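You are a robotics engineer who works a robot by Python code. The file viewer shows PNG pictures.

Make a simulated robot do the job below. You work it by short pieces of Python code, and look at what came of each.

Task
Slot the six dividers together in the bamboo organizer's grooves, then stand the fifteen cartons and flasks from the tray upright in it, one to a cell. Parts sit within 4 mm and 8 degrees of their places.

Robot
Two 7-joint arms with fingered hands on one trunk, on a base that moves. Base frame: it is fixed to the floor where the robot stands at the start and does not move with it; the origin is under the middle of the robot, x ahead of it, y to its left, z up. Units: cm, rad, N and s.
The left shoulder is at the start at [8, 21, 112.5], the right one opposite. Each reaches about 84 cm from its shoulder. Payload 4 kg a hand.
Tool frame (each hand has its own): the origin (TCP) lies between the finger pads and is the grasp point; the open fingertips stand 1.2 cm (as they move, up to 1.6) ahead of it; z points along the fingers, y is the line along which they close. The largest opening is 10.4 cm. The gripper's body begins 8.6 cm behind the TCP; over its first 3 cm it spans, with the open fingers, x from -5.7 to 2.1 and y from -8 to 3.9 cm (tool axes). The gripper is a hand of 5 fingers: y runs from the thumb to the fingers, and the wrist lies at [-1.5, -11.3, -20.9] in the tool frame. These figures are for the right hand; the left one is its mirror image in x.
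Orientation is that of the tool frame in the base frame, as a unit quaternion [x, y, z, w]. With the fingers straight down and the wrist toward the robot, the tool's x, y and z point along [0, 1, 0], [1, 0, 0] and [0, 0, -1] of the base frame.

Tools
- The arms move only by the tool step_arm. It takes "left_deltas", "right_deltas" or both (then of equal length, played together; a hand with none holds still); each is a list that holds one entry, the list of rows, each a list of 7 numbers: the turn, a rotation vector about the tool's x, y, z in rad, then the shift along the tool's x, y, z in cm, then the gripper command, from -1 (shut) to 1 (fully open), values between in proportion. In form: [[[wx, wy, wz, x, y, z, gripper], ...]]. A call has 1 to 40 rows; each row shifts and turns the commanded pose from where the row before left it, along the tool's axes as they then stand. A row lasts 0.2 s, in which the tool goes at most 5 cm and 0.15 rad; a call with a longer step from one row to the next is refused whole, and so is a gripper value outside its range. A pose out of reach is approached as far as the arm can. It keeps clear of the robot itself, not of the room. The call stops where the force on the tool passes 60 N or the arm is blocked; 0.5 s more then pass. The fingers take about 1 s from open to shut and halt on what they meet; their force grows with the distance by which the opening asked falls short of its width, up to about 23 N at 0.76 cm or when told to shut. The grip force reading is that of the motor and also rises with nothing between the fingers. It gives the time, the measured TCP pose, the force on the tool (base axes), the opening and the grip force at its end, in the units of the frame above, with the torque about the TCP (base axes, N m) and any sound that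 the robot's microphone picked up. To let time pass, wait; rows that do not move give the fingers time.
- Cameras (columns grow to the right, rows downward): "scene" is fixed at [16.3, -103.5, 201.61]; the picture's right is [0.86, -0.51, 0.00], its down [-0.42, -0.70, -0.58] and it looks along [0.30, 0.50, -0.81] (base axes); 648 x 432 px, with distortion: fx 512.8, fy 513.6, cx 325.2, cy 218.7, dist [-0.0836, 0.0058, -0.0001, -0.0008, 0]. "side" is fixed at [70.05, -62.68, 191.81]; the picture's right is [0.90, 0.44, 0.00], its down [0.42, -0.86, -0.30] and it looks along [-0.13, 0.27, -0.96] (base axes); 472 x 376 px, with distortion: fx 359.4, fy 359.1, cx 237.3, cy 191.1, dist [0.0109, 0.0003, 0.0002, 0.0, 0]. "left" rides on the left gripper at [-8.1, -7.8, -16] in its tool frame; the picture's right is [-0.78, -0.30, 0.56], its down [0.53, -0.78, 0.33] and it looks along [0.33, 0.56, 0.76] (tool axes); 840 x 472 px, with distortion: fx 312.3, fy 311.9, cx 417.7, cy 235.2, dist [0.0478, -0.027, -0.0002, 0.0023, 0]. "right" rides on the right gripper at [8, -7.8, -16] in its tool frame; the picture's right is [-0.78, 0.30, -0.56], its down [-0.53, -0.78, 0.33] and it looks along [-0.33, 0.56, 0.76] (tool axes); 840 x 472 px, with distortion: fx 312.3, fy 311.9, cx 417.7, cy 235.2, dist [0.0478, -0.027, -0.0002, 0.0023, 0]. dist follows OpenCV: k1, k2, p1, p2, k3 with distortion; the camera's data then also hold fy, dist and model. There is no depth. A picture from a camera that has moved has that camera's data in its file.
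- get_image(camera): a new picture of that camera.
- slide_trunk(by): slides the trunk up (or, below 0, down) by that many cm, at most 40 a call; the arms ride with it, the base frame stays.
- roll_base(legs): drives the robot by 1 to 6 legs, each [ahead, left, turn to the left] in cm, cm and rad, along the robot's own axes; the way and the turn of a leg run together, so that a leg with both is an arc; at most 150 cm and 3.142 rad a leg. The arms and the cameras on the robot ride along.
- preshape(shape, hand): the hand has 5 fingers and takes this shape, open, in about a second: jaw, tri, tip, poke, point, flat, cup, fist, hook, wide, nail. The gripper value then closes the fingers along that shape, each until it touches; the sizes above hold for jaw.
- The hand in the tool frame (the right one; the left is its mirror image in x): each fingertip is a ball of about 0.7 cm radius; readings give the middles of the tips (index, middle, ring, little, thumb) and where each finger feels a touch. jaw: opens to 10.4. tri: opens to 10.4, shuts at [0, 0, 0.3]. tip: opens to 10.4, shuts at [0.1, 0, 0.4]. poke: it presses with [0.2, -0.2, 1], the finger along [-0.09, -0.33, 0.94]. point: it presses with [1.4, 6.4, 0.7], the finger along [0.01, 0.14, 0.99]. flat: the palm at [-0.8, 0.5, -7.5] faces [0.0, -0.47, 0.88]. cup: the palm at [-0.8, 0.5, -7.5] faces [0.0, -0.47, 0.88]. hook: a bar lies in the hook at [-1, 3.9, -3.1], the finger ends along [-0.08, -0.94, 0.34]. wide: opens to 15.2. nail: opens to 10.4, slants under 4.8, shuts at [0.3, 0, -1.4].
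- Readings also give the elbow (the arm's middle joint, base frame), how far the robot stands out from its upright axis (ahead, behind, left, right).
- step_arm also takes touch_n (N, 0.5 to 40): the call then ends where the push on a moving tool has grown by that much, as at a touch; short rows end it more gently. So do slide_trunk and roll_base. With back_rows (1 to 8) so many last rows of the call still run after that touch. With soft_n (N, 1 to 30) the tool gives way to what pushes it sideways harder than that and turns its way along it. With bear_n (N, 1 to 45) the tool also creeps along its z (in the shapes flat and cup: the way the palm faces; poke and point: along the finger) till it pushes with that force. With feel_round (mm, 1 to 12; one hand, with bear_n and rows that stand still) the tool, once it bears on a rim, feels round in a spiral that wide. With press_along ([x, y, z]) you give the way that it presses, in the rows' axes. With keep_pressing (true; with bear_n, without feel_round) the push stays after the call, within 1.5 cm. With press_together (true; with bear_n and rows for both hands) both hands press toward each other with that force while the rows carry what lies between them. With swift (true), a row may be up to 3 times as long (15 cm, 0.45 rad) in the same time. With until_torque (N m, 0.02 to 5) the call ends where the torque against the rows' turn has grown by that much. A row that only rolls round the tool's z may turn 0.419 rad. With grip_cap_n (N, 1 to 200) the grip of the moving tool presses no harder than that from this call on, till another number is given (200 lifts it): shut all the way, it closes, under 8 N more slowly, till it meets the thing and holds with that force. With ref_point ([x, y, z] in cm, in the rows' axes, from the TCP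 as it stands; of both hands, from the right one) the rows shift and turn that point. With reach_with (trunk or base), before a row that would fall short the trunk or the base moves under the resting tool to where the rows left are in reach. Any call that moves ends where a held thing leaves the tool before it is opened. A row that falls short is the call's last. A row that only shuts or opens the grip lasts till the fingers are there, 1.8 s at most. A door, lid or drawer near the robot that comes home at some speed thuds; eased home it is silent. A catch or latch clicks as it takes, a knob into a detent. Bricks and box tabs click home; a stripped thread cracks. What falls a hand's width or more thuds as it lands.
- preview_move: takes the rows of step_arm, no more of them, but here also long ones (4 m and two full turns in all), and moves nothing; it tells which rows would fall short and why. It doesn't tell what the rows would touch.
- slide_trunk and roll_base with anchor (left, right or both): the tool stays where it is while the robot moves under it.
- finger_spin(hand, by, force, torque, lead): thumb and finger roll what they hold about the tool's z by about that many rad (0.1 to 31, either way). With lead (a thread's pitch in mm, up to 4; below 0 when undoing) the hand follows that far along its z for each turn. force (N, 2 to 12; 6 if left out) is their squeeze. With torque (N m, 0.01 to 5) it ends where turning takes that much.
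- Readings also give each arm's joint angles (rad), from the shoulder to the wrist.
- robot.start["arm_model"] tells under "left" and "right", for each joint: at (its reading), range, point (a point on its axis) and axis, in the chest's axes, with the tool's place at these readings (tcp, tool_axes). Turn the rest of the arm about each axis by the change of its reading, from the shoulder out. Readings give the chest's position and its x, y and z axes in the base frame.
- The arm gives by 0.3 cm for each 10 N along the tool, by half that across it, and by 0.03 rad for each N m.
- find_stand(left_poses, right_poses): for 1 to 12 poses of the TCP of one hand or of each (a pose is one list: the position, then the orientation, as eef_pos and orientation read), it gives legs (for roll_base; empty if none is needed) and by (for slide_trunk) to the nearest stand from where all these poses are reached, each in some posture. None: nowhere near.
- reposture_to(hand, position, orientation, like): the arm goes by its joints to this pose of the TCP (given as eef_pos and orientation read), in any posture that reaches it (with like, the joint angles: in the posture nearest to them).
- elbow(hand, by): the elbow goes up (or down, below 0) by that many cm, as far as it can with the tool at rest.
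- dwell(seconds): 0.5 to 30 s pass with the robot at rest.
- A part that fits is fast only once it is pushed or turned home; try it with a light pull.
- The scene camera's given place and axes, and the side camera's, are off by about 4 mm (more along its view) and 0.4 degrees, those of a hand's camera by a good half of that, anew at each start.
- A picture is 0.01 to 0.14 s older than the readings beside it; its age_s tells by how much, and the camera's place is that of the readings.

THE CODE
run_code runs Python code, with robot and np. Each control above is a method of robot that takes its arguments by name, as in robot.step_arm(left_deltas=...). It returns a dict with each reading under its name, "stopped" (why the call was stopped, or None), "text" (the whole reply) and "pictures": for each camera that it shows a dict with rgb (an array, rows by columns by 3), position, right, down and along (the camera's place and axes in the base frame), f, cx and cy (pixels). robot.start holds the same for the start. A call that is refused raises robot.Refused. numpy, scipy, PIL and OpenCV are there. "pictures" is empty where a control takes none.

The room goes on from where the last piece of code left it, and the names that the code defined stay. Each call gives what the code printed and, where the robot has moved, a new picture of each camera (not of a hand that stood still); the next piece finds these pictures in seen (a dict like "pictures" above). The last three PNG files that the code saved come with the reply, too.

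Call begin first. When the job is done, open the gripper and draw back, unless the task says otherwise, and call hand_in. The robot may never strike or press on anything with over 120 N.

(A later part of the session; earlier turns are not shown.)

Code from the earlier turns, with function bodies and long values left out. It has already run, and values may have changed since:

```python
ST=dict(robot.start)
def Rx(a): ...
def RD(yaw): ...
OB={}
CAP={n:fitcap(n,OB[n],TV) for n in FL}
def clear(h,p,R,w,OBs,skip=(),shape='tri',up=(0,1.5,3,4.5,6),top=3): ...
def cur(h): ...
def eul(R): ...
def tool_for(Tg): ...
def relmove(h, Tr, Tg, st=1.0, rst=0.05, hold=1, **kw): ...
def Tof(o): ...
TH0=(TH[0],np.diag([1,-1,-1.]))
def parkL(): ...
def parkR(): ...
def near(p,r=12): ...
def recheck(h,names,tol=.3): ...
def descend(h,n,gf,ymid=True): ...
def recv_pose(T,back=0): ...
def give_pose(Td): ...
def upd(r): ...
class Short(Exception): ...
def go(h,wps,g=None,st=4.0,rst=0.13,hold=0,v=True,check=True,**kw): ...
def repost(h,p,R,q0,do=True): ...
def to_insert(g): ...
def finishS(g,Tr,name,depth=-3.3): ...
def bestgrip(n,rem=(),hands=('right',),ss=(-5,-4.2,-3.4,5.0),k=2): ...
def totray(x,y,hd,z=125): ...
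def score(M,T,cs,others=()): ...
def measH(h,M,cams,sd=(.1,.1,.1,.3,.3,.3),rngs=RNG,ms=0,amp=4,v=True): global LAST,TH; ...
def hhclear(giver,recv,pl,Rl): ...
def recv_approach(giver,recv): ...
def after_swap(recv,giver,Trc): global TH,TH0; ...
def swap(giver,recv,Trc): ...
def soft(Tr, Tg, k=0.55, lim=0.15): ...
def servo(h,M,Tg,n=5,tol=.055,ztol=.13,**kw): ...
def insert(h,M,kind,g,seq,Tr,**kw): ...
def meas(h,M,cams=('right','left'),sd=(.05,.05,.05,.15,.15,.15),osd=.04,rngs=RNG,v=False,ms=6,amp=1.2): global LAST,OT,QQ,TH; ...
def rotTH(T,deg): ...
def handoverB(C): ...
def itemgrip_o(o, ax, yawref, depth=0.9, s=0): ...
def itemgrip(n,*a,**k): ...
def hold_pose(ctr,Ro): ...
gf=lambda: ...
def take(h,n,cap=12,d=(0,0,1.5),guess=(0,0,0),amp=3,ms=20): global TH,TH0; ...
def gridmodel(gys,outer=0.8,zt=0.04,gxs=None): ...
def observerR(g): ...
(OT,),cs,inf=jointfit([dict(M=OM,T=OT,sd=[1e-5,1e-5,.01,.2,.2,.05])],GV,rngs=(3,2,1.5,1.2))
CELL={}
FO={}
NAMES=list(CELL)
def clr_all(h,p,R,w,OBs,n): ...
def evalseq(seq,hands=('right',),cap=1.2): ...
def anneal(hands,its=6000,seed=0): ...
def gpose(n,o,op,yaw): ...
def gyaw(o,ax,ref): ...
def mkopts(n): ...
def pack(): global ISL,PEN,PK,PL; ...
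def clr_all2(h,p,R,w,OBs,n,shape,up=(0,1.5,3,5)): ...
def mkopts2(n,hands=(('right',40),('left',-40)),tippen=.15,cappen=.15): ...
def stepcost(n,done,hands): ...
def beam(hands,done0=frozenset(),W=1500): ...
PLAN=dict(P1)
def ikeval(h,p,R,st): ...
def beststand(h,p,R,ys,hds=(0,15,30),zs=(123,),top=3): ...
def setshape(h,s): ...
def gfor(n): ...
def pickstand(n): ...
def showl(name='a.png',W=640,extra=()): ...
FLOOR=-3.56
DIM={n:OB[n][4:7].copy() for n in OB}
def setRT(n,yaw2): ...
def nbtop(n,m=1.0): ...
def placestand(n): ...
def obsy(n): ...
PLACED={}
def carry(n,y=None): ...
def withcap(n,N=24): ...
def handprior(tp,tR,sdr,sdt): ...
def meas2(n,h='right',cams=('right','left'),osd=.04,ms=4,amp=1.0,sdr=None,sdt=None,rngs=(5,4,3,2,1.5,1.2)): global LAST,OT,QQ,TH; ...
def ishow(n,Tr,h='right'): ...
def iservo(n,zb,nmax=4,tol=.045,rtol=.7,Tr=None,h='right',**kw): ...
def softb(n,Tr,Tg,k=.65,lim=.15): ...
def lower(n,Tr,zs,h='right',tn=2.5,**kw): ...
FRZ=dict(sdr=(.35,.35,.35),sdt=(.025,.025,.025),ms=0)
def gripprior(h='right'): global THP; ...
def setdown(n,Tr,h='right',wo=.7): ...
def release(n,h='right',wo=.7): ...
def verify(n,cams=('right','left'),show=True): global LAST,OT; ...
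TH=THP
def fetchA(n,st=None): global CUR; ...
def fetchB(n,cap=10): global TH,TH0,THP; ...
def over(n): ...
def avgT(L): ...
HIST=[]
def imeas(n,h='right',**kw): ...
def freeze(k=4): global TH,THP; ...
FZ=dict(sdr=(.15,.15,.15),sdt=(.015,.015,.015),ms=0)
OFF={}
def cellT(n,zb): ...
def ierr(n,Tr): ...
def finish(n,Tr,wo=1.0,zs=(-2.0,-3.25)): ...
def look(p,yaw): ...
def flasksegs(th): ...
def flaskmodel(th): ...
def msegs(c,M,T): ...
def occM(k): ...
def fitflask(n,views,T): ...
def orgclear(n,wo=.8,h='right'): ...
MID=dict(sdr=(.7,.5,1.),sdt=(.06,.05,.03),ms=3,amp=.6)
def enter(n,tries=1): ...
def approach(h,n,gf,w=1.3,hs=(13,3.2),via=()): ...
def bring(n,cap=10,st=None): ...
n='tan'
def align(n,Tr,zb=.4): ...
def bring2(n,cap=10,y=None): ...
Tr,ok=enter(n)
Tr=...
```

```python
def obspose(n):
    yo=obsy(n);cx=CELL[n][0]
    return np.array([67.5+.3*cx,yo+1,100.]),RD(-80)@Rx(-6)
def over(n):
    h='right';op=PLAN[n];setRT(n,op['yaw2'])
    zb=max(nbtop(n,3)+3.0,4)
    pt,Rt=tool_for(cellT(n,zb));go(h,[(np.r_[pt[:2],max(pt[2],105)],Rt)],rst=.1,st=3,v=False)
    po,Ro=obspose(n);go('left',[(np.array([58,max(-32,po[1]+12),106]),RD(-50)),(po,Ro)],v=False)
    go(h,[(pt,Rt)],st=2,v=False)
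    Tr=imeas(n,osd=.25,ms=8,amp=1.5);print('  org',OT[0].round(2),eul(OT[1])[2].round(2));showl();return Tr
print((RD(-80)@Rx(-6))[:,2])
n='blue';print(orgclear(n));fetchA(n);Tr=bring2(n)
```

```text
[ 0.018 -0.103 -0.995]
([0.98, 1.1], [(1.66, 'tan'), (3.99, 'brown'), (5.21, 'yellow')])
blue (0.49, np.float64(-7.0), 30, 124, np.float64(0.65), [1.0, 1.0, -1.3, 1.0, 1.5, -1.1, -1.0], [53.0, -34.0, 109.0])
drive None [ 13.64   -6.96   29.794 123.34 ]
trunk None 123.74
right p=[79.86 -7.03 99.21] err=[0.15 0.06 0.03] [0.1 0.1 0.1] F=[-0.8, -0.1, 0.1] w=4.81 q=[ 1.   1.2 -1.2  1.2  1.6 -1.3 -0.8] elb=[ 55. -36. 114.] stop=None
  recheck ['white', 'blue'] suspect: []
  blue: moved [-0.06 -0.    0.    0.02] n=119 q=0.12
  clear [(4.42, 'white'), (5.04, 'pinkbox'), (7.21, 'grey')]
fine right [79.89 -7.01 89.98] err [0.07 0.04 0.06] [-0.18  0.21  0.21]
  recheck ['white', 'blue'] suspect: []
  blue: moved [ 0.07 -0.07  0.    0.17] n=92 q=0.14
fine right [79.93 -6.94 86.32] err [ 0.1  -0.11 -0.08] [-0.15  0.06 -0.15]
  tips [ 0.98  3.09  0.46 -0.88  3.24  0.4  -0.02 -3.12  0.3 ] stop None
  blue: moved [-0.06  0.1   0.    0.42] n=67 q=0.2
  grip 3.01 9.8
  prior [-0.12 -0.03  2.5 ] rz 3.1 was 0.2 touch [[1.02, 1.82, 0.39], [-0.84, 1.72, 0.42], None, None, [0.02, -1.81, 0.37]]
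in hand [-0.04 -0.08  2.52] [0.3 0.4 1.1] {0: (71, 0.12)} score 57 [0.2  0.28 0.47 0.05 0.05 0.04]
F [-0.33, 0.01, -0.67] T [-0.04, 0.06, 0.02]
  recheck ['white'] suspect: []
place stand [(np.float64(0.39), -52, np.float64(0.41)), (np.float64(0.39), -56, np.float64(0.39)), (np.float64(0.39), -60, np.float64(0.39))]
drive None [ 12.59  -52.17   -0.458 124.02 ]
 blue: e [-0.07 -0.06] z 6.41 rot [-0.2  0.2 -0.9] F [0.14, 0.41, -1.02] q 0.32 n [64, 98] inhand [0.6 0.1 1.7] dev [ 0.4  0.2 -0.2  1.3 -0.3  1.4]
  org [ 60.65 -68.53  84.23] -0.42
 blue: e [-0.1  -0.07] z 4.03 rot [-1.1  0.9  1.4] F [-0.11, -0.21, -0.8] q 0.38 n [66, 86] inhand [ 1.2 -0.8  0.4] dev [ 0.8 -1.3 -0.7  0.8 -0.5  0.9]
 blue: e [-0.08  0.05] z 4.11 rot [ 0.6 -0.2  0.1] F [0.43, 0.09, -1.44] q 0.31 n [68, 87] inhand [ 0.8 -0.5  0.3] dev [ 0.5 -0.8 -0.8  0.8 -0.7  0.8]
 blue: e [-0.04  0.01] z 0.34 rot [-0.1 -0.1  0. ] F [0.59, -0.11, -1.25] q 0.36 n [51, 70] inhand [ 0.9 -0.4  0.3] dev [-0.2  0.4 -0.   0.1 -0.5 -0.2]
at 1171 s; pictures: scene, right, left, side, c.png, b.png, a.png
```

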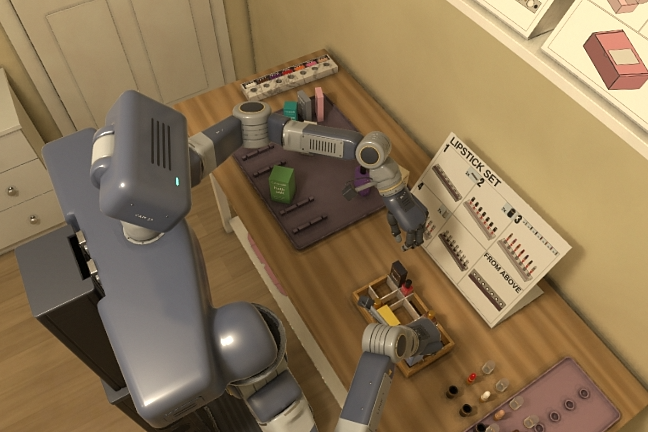

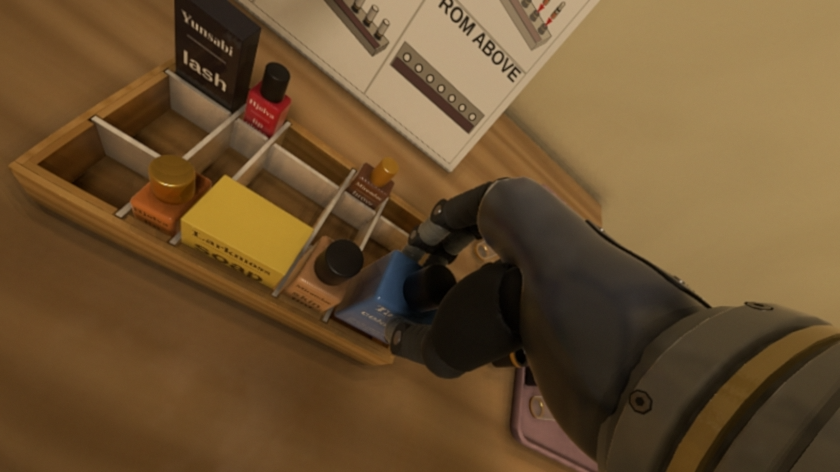

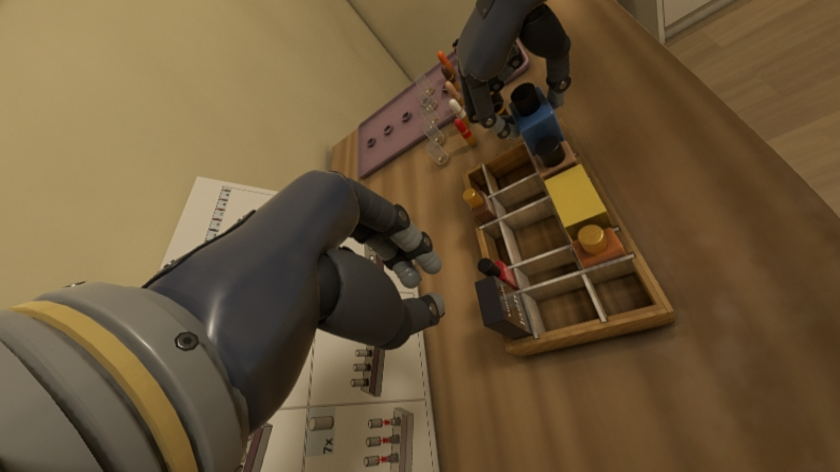

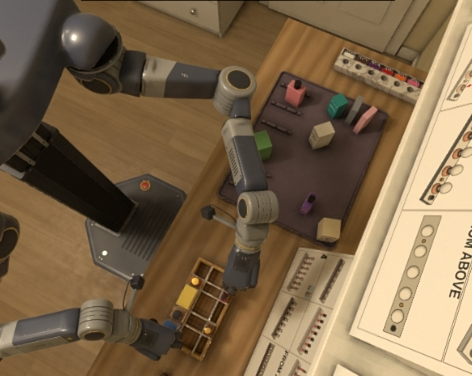

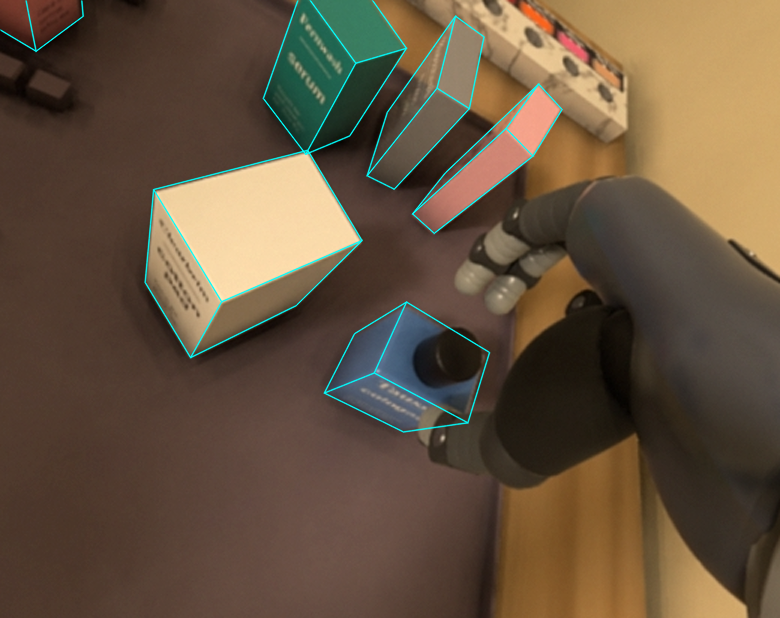

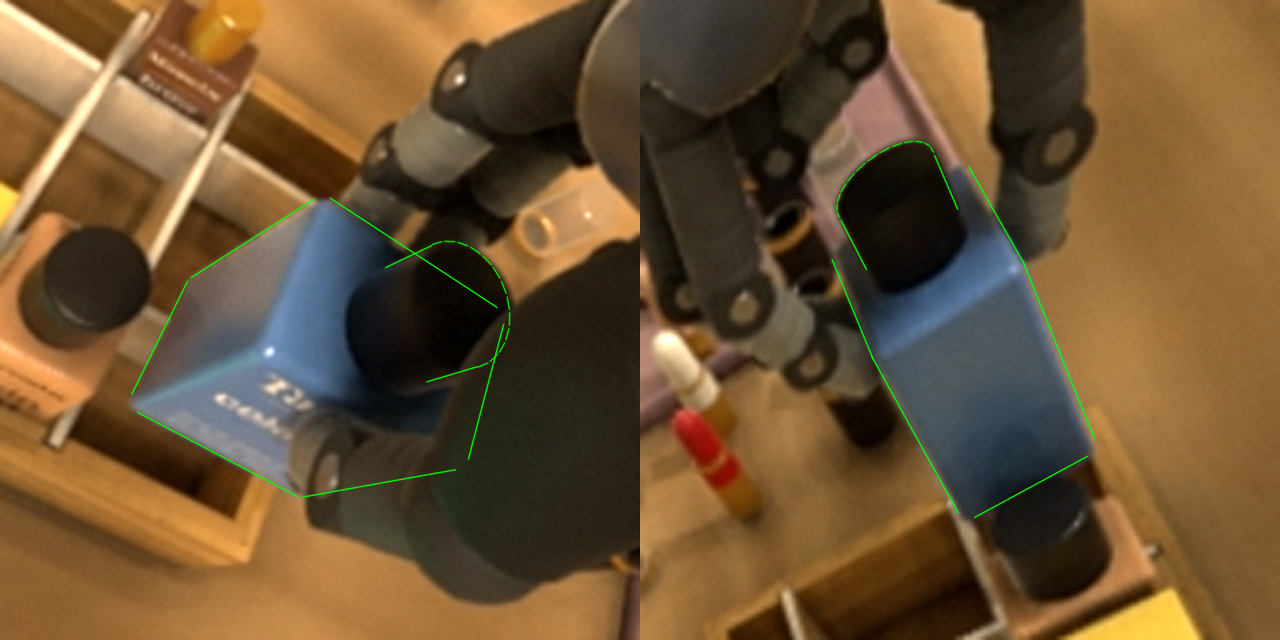

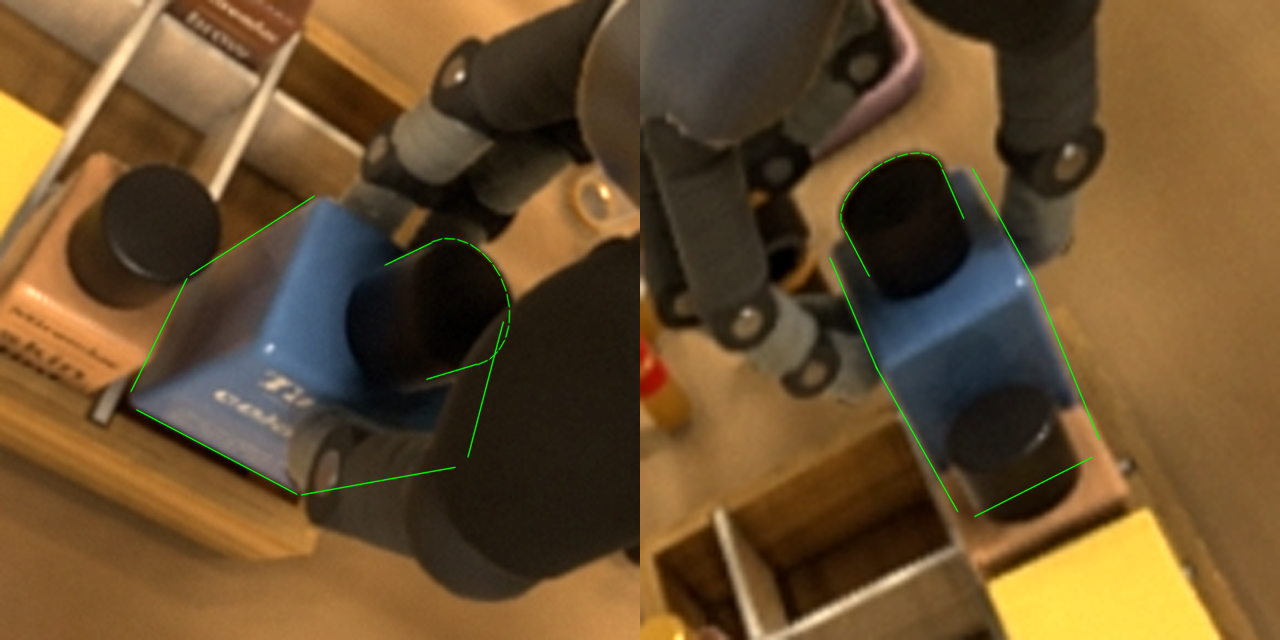

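```python
def lower(n,Tr,zs,h='right',tn=2.5,**kw):
    for zb in zs:
        r=relmove(h,Tr,softb(n,Tr,cellT(n,zb),k=.5),st=.3,touch_n=tn)
        if r['stopped']: print('  ',r['stopped'][:60])
        Tr=imeas(n,h,**kw);e,rr,z=ierr(n,Tr);F=np.array(ST[h+'_mean force'])
        if r['stopped'] or z-zb>.3 or np.abs(F[:2]).max()>1.8 or F[2]>1.2: return Tr,False
    return Tr,True
Tr,ok=enter(n)
if ok: freeze(1);Tr=finish(n,Tr)
```

```text
blue: e [-0.03  0.02] z 0.35 rot [-0.  -0.2  0.3] F [-0.01, 0.07, -0.86] q 0.38 n [51, 70] inhand [ 0.7 -0.4  0.1] dev [-0.1  0.2 -0.2  0.1 -0.3 -0.3]
 blue: e [0.01 0.03] z -0.57 rot [-0.  -0.2  0.2] F [0.09, 0.1, -0.9] q 0.34 n [33, 75] inhand [ 0.8 -0.4  0.2] dev [ 0.2 -0.   0.2  0.  -0.   0. ]
 blue: e [ 0.04 -0.04] z -2.06 rot [ 0.2 -0.1 -0.3] F [0.27, 0.09, -0.71] q 0.35 n [27, 63] inhand [ 0.7 -0.3  0.2] dev [-0.4  0.3  0.2 -1.2 -0.8 -0.3]
 blue: e [0.01 0.12] z -3.24 rot [ 0.1 -0.1 -0.3] F [0.09, 0.08, -1.05] q 0.58 n [22, 50] inhand [ 0.8 -0.3  0.2] dev [-0.3  0.3  0.1 -0.9 -0.4 -0.4]
  down: stopped in row 4 (right hand): the force on the tool changed by as much as was asked; the commanded pose now lies on the row's line, as far along as the tool got [0.2, 0.14, 0.22]
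 blue: e [0.04 0.01] z -3.47 rot [ 0.1 -0.1 -0.3] F [0.2, 0.14, 0.22] q 0.39 n [17, 48] inhand [ 0.9 -0.3  0.2] dev [ 0.2  0.2  0.1 -0.3  0.1 -0.2]
  opened 3.14 -> 4.58 None [0.16, 0.01, 0.1]
PLACED blue: e [ 0.02 -0.02] z -3.54 rot [0.8 0.4 0. ] org [ 60.67 -68.52  84.23] -0.44 {0: (596, 0.26), 1: (531, 0.17), 100: (65, 0.23), 101: (61, 0.27)}
at 1184 s; pictures: scene, right, side, a.png
```

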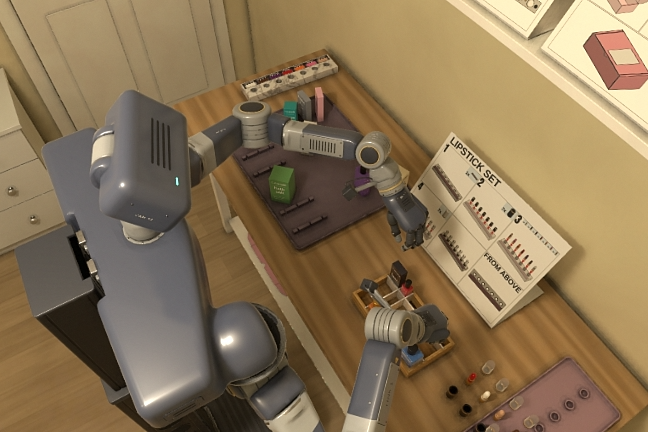

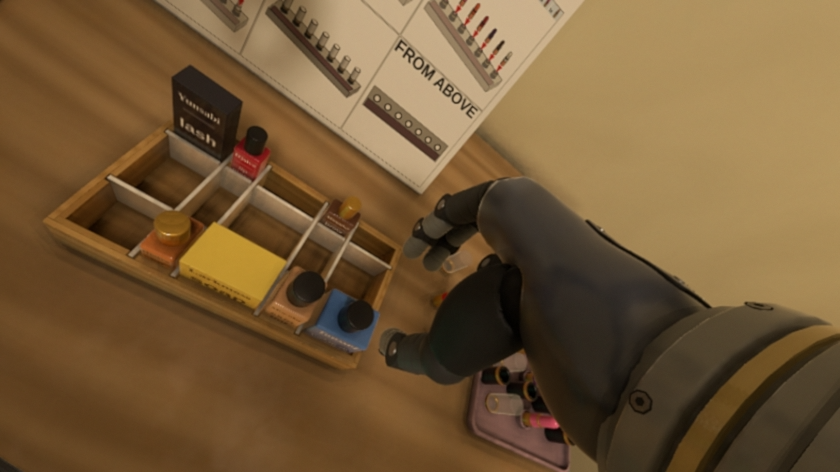

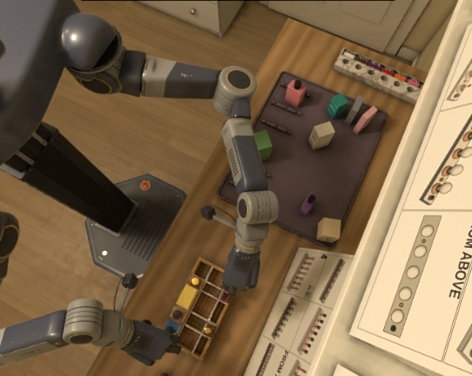

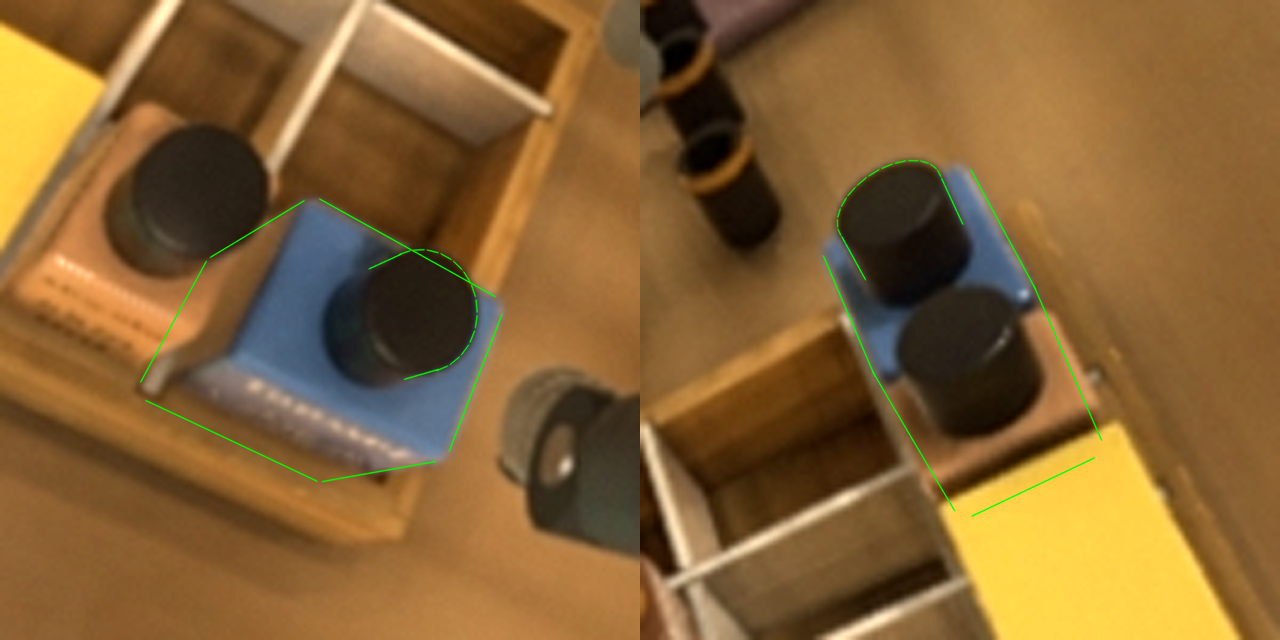

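```python
for k in PLACED: FO[k]=np.r_[FO[k][:4],DIM[k]]
def mkopts3(n,hands=(('right',40),),tippen=.2,cappen=.15):
    L_=[]
    for h,ref in hands:
      for shape in('tri','tip'):
        for ax in(0,1):
            for cap in((0,1) if n in CAP else (0,)):
                face=OB[n][4] if ax==0 else OB[n][5];w=2*CAP[n][0] if cap else (OB[n][5] if ax==0 else OB[n][4])
                if shape=='tri' and not cap and face<2.35: continue
                if shape=='tri' and cap and CAP[n][0]<1.1: continue
                sm=0 if cap or n in CAP or shape=='tip' else max(0,min(1.0,face/2-1.5))
                for dep,s,pitch in [(0.9,0,0),(0.55,0,0),(.3,0,0),(0.5,0,-15),(0.5,0,15)]+([(d_,sg*sm,0) for d_ in(.55,.3) for sg in(1,-1)] if sm>.3 else []):
                    op=dict(h=h,ax=ax,cap=cap,dep=dep,s=s,pitch=pitch,w=w,shape=shape,yaw=gyaw(OB[n],ax,ref),yaw2=gyaw(FO[n],ax,ref))
                    p2,R2=gpose(n,FO[n],op,op['yaw2'])
                    if clear(h,p2,R2,w+1.3,{n:FO[n]},up=(0,),shape=shape)[0][0]<.3: continue
                    pk=clr_all2(h,*gpose(n,OB[n],op,op['yaw']),w+1.3,OB,n,shape)
                    for drop in(0,.5,1.0):
                        pl=clr_all2(h,p2+[0,0,drop],R2,w+.7,FO,n,shape)
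                        pen=.02*(dep<.8)+.04*(dep<.4)+cappen*cap+tippen*(shape=='tip')+.08*(pitch!=0)+.05*(s!=0)+.15*drop+.08*drop**2
                        L_.append(dict(op,drop=drop,pen=pen,pk=np.array([pk.get(m,9) for m in NAMES]),pl=np.array([pl.get(m,9) for m in NAMES])))
    return L_
PLT=.9;PKT=1.1
OPT={n:mkopts3(n) for n in OB};pack();MEMO={}
P3=beam(('right',),frozenset(PLACED))
```

```text
('right',) 1.43
teal     right tri ax0 cap0 dep 0.55 s 0.5 pitch 0 drop 0 yaw 53->-0 w 3.54 pick 0.88 place 2.55 occ 0
white    right tri ax0 cap0 dep 0.9 s 0.0 pitch 0 drop 0 yaw -44->90 w 4.06 pick 9.00 place 1.26 occ 1
cream    right tri ax1 cap0 dep 0.9 s 0.0 pitch 0 drop 0 yaw 17->90 w 4.96 pick 3.59 place 1.50 occ 2
pinkbox  right tri ax0 cap0 dep 0.3 s 1.0 pitch 0 drop 0 yaw -22->-0 w 1.98 pick 0.87 place 1.20 occ 2
grey     right tri ax0 cap0 dep 0.9 s 0.0 pitch 0 drop 0 yaw -2->-0 w 1.98 pick 9.00 place 2.47 occ 1
green    right tri ax1 cap0 dep 0.3 s 0.0 pitch 0 drop 0 yaw -46->90 w 5.83 pick 9.00 place 0.84 occ 2
rose     right tip ax1 cap1 dep 0.3 s 0.0 pitch 0 drop 0 yaw -10->-0 w 2.32 pick 9.00 place 1.19 occ 3
purple   right tip ax1 cap1 dep 0.3 s 0.0 pitch 0 drop 0 yaw 84->-0 w 1.80 pick 9.00 place 0.89 occ 3
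at 1184 s; pictures: none, as the robot has not moved
```

```python
PLAN.update(dict(P3))
def pickstand(n):
    best_=[];y0=PLAN[n]['yaw']
    for yw in(y0,y0+180,y0-180):
        if not -65<yw<150: continue
        op=PLAN[n];p,R=gpose(n,OB[n],op,gyaw(OB[n],op['ax'],yw));cl=clear('right',p,R,op['w']+1.3,OB,(n,),shape=op['shape'])
        if yw!=y0 and cl and cl[0][0]<1.2: continue
        ys=[y for y in np.round(p[1])+np.array([-20,-10,0,10,20,30,40]) if y<10]+[10]
        best_+=[(a[0]-.001*a[1],yw,a) for a in beststand('right',p,R,ys,hds=(0,15,30),zs=(124,),top=20)]
    best_.sort(key=lambda a:-a[0]);_,yw,a=best_[0];PLAN[n]=dict(PLAN[n],yaw=yw);print(n,'yaw',round(yw),a);return (13,float(a[1]),a[2],a[3])
n='teal';print(orgclear(n));fetchA(n)
```

```text
([3.12, 3.17], [(2.57, 'orange'), (2.64, 'black'), (4.45, 'red')])
teal yaw 53 (0.55, np.float64(-2.0), 0, 124, np.float64(0.6), [0.0, 1.1, -1.4, 0.9, 1.1, -0.8, -0.1], [48.0, -26.0, 111.0])
drive None [ 12.     -2.21    0.115 123.66 ]
right p=[ 71.34   8.01 101.23] err=[0.   0.15 0.18] [-0.   0.  -0.1] F=[0.8, -1.0, 0.5] w=4.74 q=[ 0.1  1.4 -1.3  1.   1.3 -1.1 -0. ] elb=[ 49. -27. 118.] stop=None
  recheck ['teal', 'grey', 'pinkbox'] suspect: []
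  teal: moved [-0.02 -0.02 -0.   -0.26] n=174 q=0.12
  clear [(0.88, 'grey'), (4.16, 'pinkbox'), (6.08, 'white')]
fine right [71.12  8.08 92.17] err [0.2  0.07 0.03] [ 0.08 -0.02  0.06]
pinkbox not seen
  recheck ['teal', 'grey', 'pinkbox'] suspect: []
  teal: moved [-0.09  0.05  0.   -0.12] n=145 q=0.14
at 1201 s; pictures: scene, right, left, side, c.png
```

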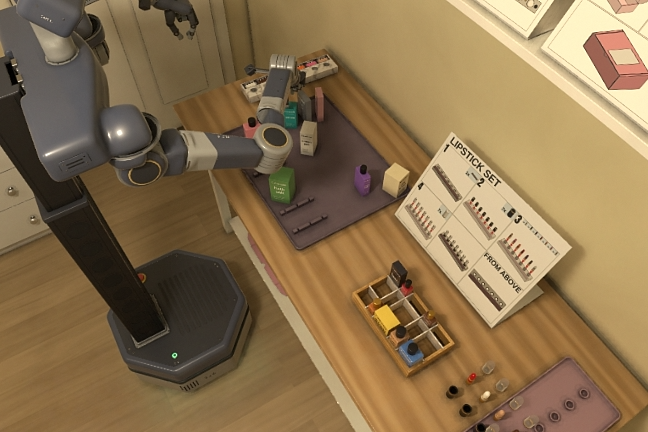

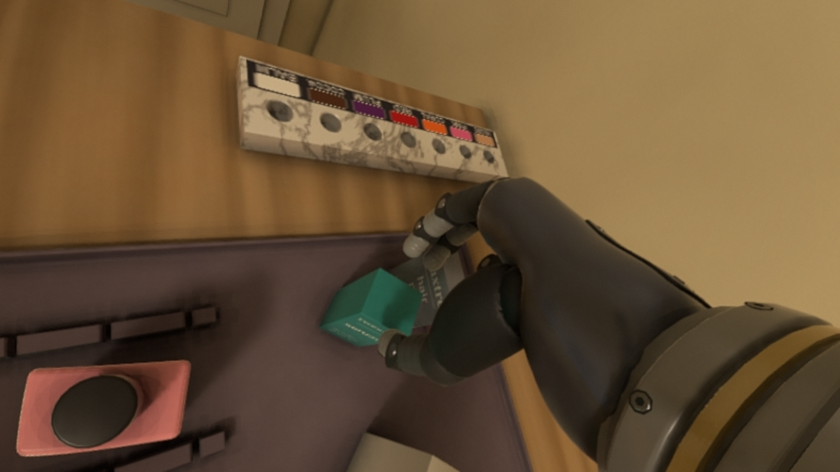

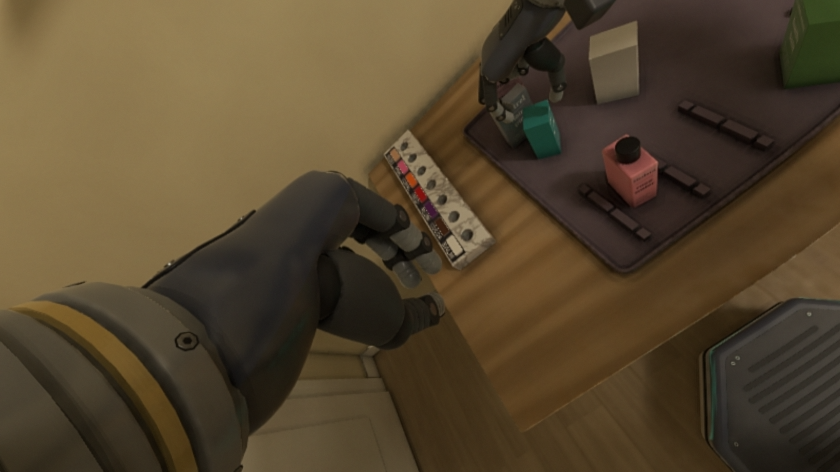

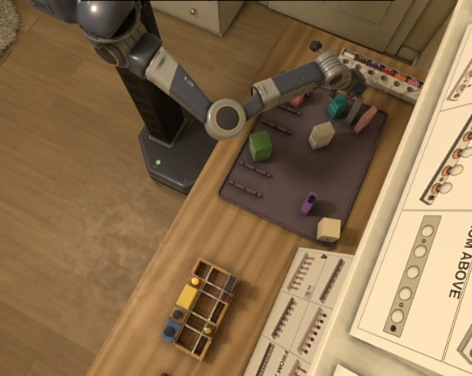

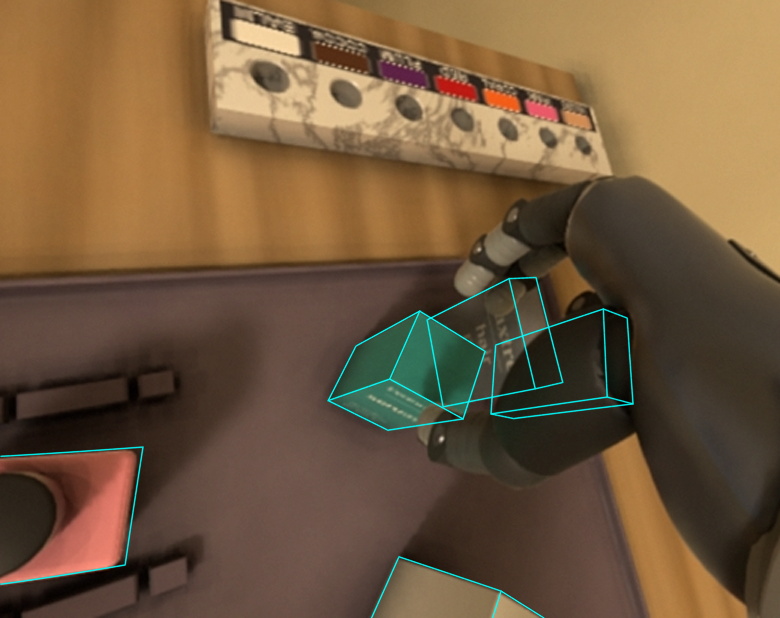

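```python
Tr=bring2(n)
```

```text
fine right [71.12  8.15 88.43] err [ 0.12  0.05 -0.02] [-0.32 -0.01 -0.03]
  tips [ 0.92  3.1   0.42 -0.95  3.1   0.41  0.04 -3.22  0.29] stop None
  teal: moved [-0.02 -0.08  0.   -0.14] n=127 q=0.15
  grip 3.0 10.4
  prior [-0.62 -0.12  3.7 ] rz 2.7 was 0.0 touch [[0.91, 1.72, 0.39], [-0.81, 1.64, 0.34], None, None, [0.01, -1.88, 0.29]]
in hand [-0.65 -0.09  3.71] [-0.   0.4  0.4] {0: (126, 0.14)} score 81 [0.14 0.18 0.24 0.05 0.04 0.04]
F [0.17, -0.04, -0.91] T [0.0, 0.0, 0.0]
pinkbox not seen
  recheck ['grey', 'pinkbox'] suspect: []
place stand [(np.float64(0.41), -52, np.float64(0.41)), (np.float64(0.39), -44, np.float64(0.39)), (np.float64(0.39), -48, np.float64(0.39))]
drive None [ 13.27 -52.26  -0.   123.68]
 teal: e [-0.14  0.06] z 4.66 rot [1.2 0.  1. ] F [0.07, -0.22, -0.41] q 0.41 n [116, 122] inhand [ 0.   1.7 -0.7] dev [ 0.   2.8 -1.1 -2.1 -0.1  0.7]
  org [ 60.59 -68.61  84.23] -0.57
 teal: e [-0.04 -0.  ] z 2.24 rot [-0.5 -0.6 -0.9] F [-0.07, -0.13, -0.84] q 0.39 n [118, 120] inhand [-0.6  0.6  0.3] dev [-0.4  1.  -0.7 -1.4 -0.5  1.1]
 teal: e [ 0.03 -0.06] z 2.17 rot [-0.5 -0.6 -0.4] F [0.09, 0.14, -0.56] q 0.36 n [117, 120] inhand [-0.7  0.6  0.4] dev [-0.4  1.  -0.7 -1.4 -0.5  0.6]
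 teal: e [-0.05  0.19] z 0.44 rot [1.3 0.6 1.1] F [-0.23, 0.09, -0.56] q 0.31 n [114, 117] inhand [-0.1  2.2 -0.6] dev [ 0.8  3.2 -1.  -0.6  0.2  0.9]
 teal: e [-0.07  0.13] z 0.38 rot [0.5 0.4 0.2] F [0.5, -0.15, -0.42] q 0.29 n [112, 114] inhand [ 0.   2.7 -1.1] dev [ 0.9  4.1 -1.4 -0.6  0.1  0.7]
at 1232 s; pictures: scene, right, left, side, b.png, a.png
```

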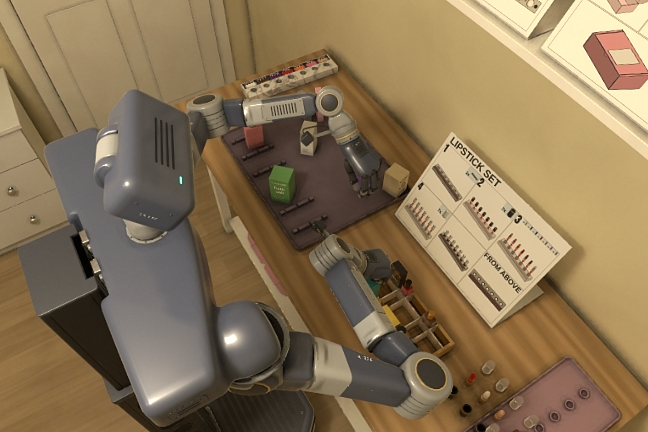

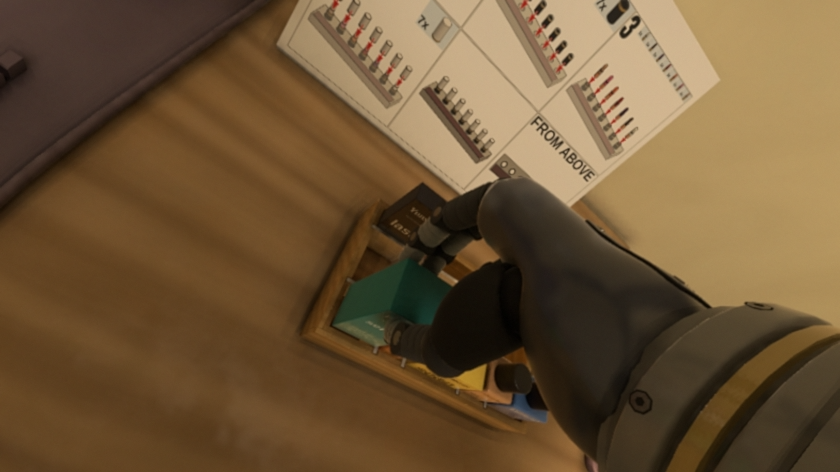

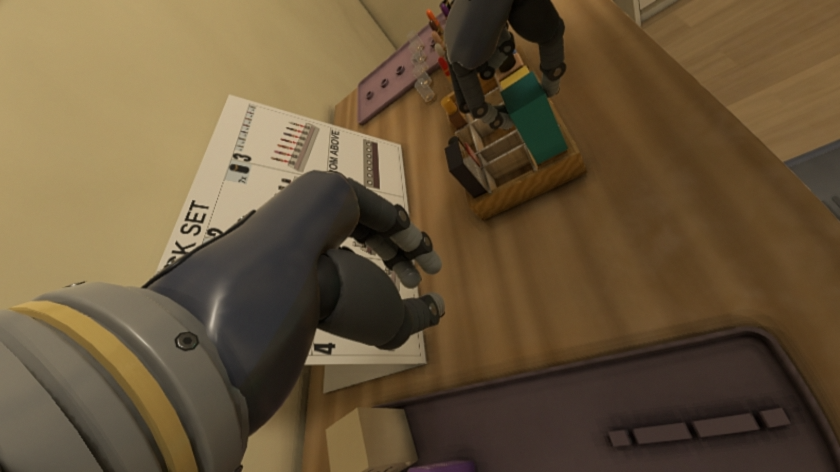

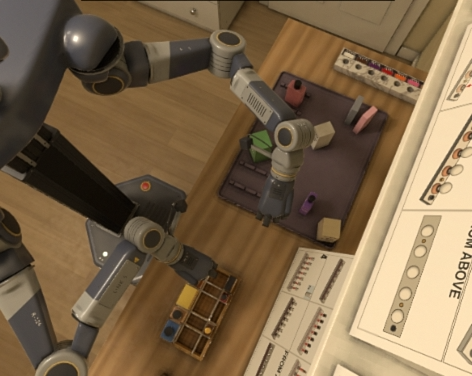

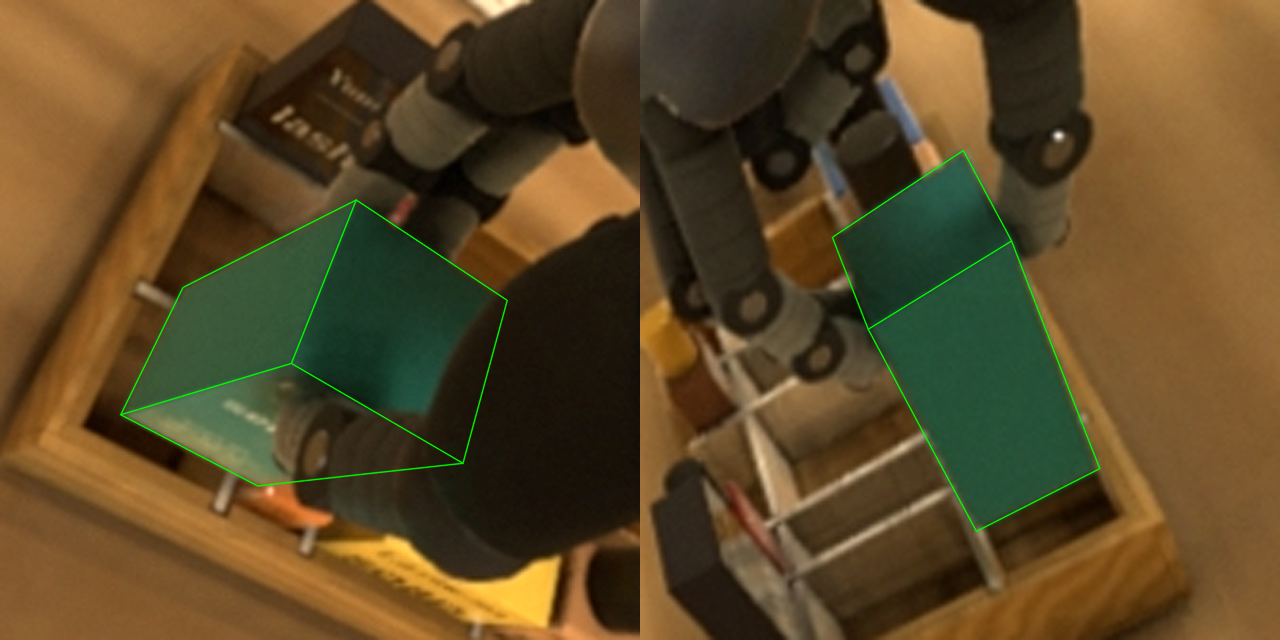

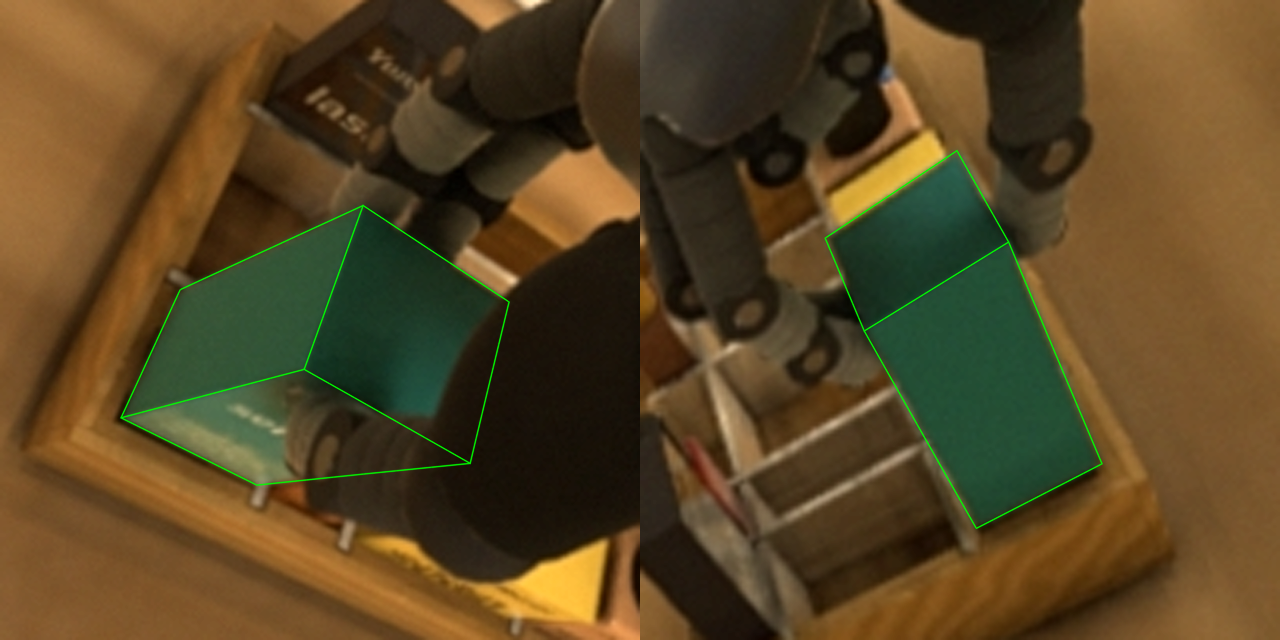

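```python
TRK=dict(sdr=(1.,1.,1.),sdt=(.05,.05,.03),ms=2,amp=.8)
def enter(n,P=None):
    P=P or (FRZ if n in CAP else TRK)
    Tr=imeas(n,**(MID if n in CAP else TRK));freeze(1);Tr=iservo(n,.3,nmax=3,tol=.045,Tr=Tr,**P);freeze(1)
    Tr,ok=lower(n,Tr,[-.6],**P);showl();return Tr,ok
def finish(n,Tr,wo=1.0,zs=(-2.0,-3.25)):
    for z in zs:
        freeze(1);Tr,ok=lower(n,Tr,[z],**(FZ if n in CAP else FRZ))
        if not ok: showl();raise Short('stopped on the way down')
    Tr=setdown(n,Tr)
    if ierr(n,Tr)[2]>FLOOR+.3: showl();raise Short('not on the floor')
    OFF.pop(n,None);return release(n,wo=wo)
Tr,ok=enter(n)
if ok: Tr=finish(n,Tr)
```

```text
teal: e [-0.08  0.12] z 0.36 rot [0.6 0.4 0. ] F [0.07, 0.18, 0.12] q 0.25 n [112, 114] inhand [ 0.1  2.7 -0.9] dev [ 0.1  0.3 -0.1 -0.4  0.2  0.6]
 teal: e [-0.06 -0.17] z 0.37 rot [-1.6 -0.3 -1.2] F [0.12, -0.41, -0.86] q 0.41 n [112, 115] inhand [-0.5  1.2  0.3] dev [-0.5 -1.5  1.2  0.4 -0.   1.2]
 teal: e [0.01 0.33] z 0.28 rot [ 0.5 -0.1  0.4] F [0.13, -0.2, -0.29] q 0.61 n [118, 94] inhand [-0.2  1.4  0.1] dev [-0.3 -1.4  1.1  0.5 -0.   0.6]
 teal: e [-0.04 -0.08] z -0.65 rot [2.1 0.7 1.4] F [-0.47, 0.02, 0.01] q 0.41 n [81, 101] inhand [ 0.2  3.5 -0.9] dev [ 0.4  2.1 -1.  -1.1  0.5  0.7]
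 teal: e [ 0.05 -0.05] z -2.01 rot [-0.2 -0.  -0.6] F [0.49, -0.18, -0.53] q 0.27 n [64, 87] inhand [-0.1  3.3 -0.4] dev [-0.8 -0.5  1.3  1.  -0.   1.2]
 teal: e [-0.02 -0.06] z -3.28 rot [-0.3 -0.1 -0.5] F [0.27, -0.22, -0.45] q 0.38 n [54, 76] inhand [-0.2  3.  -0.3] dev [-0.2 -0.8  0.4  0.1 -0.2  0.1]
  down: stopped in row 5 (right hand): the force on the tool changed by as much as was asked; the commanded pose now lies on the row's line, as far along as the tool got [0.18, -0.12, -0.21]
 teal: e [ 0.02 -0.05] z -3.62 rot [-0.4 -0.1 -0.4] F [0.18, -0.12, -0.21] q 0.34 n [49, 71] inhand [-0.2  2.9 -0.3] dev [-0.3 -1.2  0.3 -0.  -0.3 -0.3]
  opened 2.89 -> 4.38 None [0.03, 0.07, -0.11]
PLACED teal: e [ 0.01 -0.06] z -3.52 rot [ 0.3 -0.3  0.9] org [ 60.67 -68.62  84.22] -0.47 {0: (261, 0.23), 1: (340, 0.27), 100: (103, 0.13), 101: (93, 0.29)}
at 1248 s; pictures: scene, right, side, a.png
```

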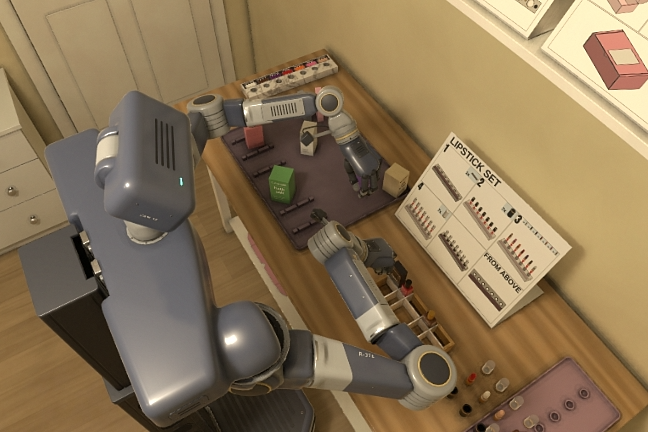

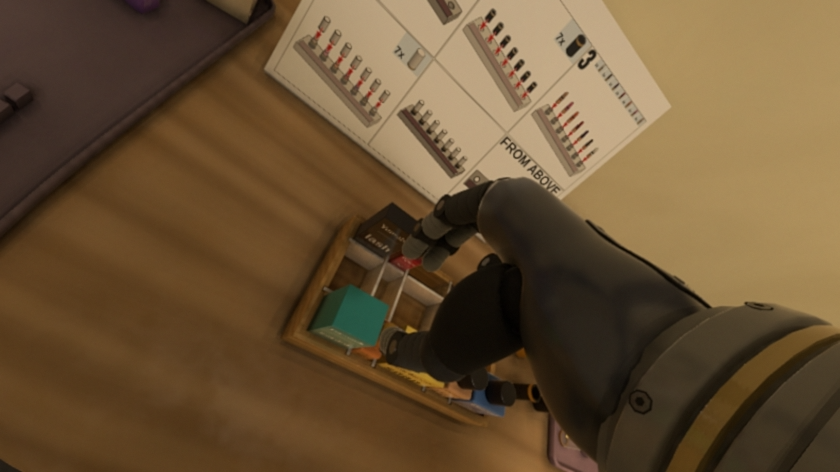

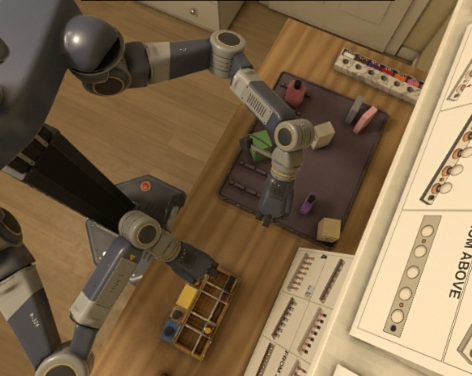

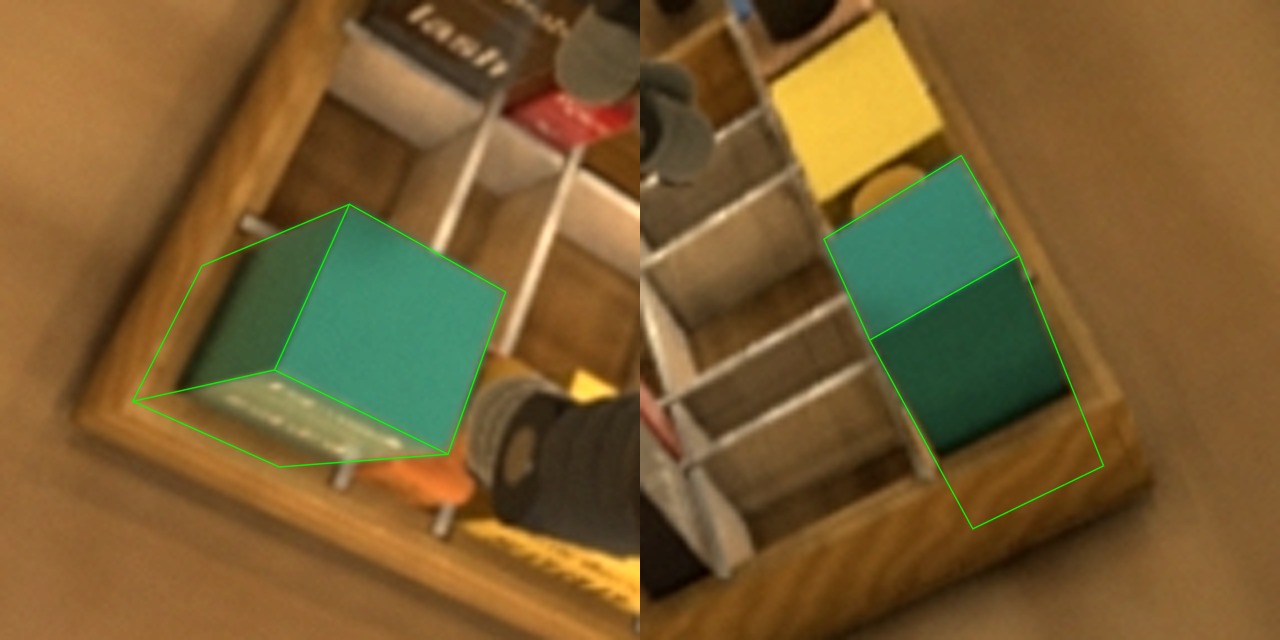

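```python
n='white';print(orgclear(n));fetchA(n);Tr=bring2(n)
```

```text
([3.85, 3.85], [(1.26, 'black'), (1.87, 'teal'), (2.74, 'red')])
white yaw -44 (np.float64(0.43), 10, 0, 124, np.float64(0.43), [0.4, 1.3, -1.8, 1.3, 0.8, -1.5, 1.9], [47.0, -23.0, 118.0])
drive None [ 12.63    9.51    0.573 123.78 ]
right p=[ 71.31  -4.7  102.01] err=[-0.14  0.01  0.09] [ 0.1 -0.1 -0.1] F=[-1.1, 0.0, -0.6] w=5.13 q=[ 0.4  1.4 -1.4  1.4  0.7 -1.8  1.6] elb=[ 47. -24. 118.] stop=None
  recheck ['white'] suspect: []
  white: moved [0.06 0.02 0.   0.09] n=210 q=0.11
  clear [(9.33, 'rose'), (9.78, 'grey'), (11.41, 'pinkbox')]
fine right [71.25 -4.71 92.87] err [-0.02  0.04  0.03] [ 0.35  0.19 -0.02]
  recheck ['white'] suspect: []
  white: moved [-0.14  0.05 -0.    0.  ] n=155 q=0.18
fine right [71.18 -4.56 89.1 ] err [-0.09 -0.05  0.  ] [ 0.38  0.03 -0.09]
  tips [ 0.89  3.32  0.33 -0.85  3.35  0.31  0.03 -3.39  0.27] stop None
  white: moved [ 0.1   0.02  0.   -0.22] n=131 q=0.18
  grip 3.5 10.1
  prior [-0.09 -0.04  3.85] rz 1.9 was 0.1 touch [[0.85, 2.05, 0.44], [-0.96, 1.99, 0.36], None, None, [0.02, -2.07, 0.21]]
in hand [-0.07 -0.05  3.91] [0.2 0.1 0.6] {0: (129, 0.11)} score 99 [0.13 0.1  0.23 0.04 0.05 0.03]
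F [0.19, 0.08, -1.04] T [0.01, 0.0, 0.02]
  recheck [] suspect: []
place stand [(np.float64(0.55), -40, np.float64(0.56)), (np.float64(0.55), -44, np.float64(0.6)), (np.float64(0.55), -48, np.float64(0.63))]
drive None [ 12.91  -39.56    0.458 123.86 ]
 white: e [-0.09 -0.03] z 9.48 rot [ 0.4  1.  -0.3] F [0.29, -0.52, -0.82] q 0.29 n [159, 147] inhand [-0.1  1.5  0.7] dev [-0.1  2.5 -0.3  1.1 -2.1 -1.8]
  org [ 60.59 -68.61  84.23] -0.35
 white: e [-0.13 -0.08] z 7.02 rot [-0.2  0.4  0.7] F [0.06, -0.09, -0.74] q 0.28 n [157, 168] inhand [-0.1  1.4  0.2] dev [-0.   2.4 -0.5  1.7 -2.  -2. ]
 white: e [ 0.17 -0.02] z 6.80 rot [-0.1 -0.9  0.9] F [0.01, 0.4, -0.84] q 0.24 n [157, 165] inhand [ 0.1  0.8 -0.5] dev [ 0.1  1.4 -0.8  1.3 -2.2 -2.5]
 white: e [-0.16 -0.1 ] z 6.77 rot [-1.   0.9 -1.4] F [-0.04, 0.62, -1.07] q 0.22 n [145, 161] inhand [0.9 1.9 0.8] dev [ 0.6  3.2 -0.2  1.1 -2.  -1.9]
 white: e [0.05 0.13] z 0.51 rot [-0.8 -0.2  1.1] F [0.35, 0.01, -0.9] q 0.24 n [118, 166] inhand [ 1.9  1.7 -0.1] dev [ 2.   0.7 -0.3  0.9 -0.9 -1.4]
 white: e [0.03 0.14] z 0.36 rot [ 2.2 -0.2 -0.3] F [0.08, -0.21, -0.9] q 0.34 n [129, 166] inhand [-0.6  1.5  0.2] dev [-1.6  0.2  0.   0.9 -0.6 -1.4]
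at 1298 s; pictures: scene, right, left, side, c.png, b.png, a.png
```

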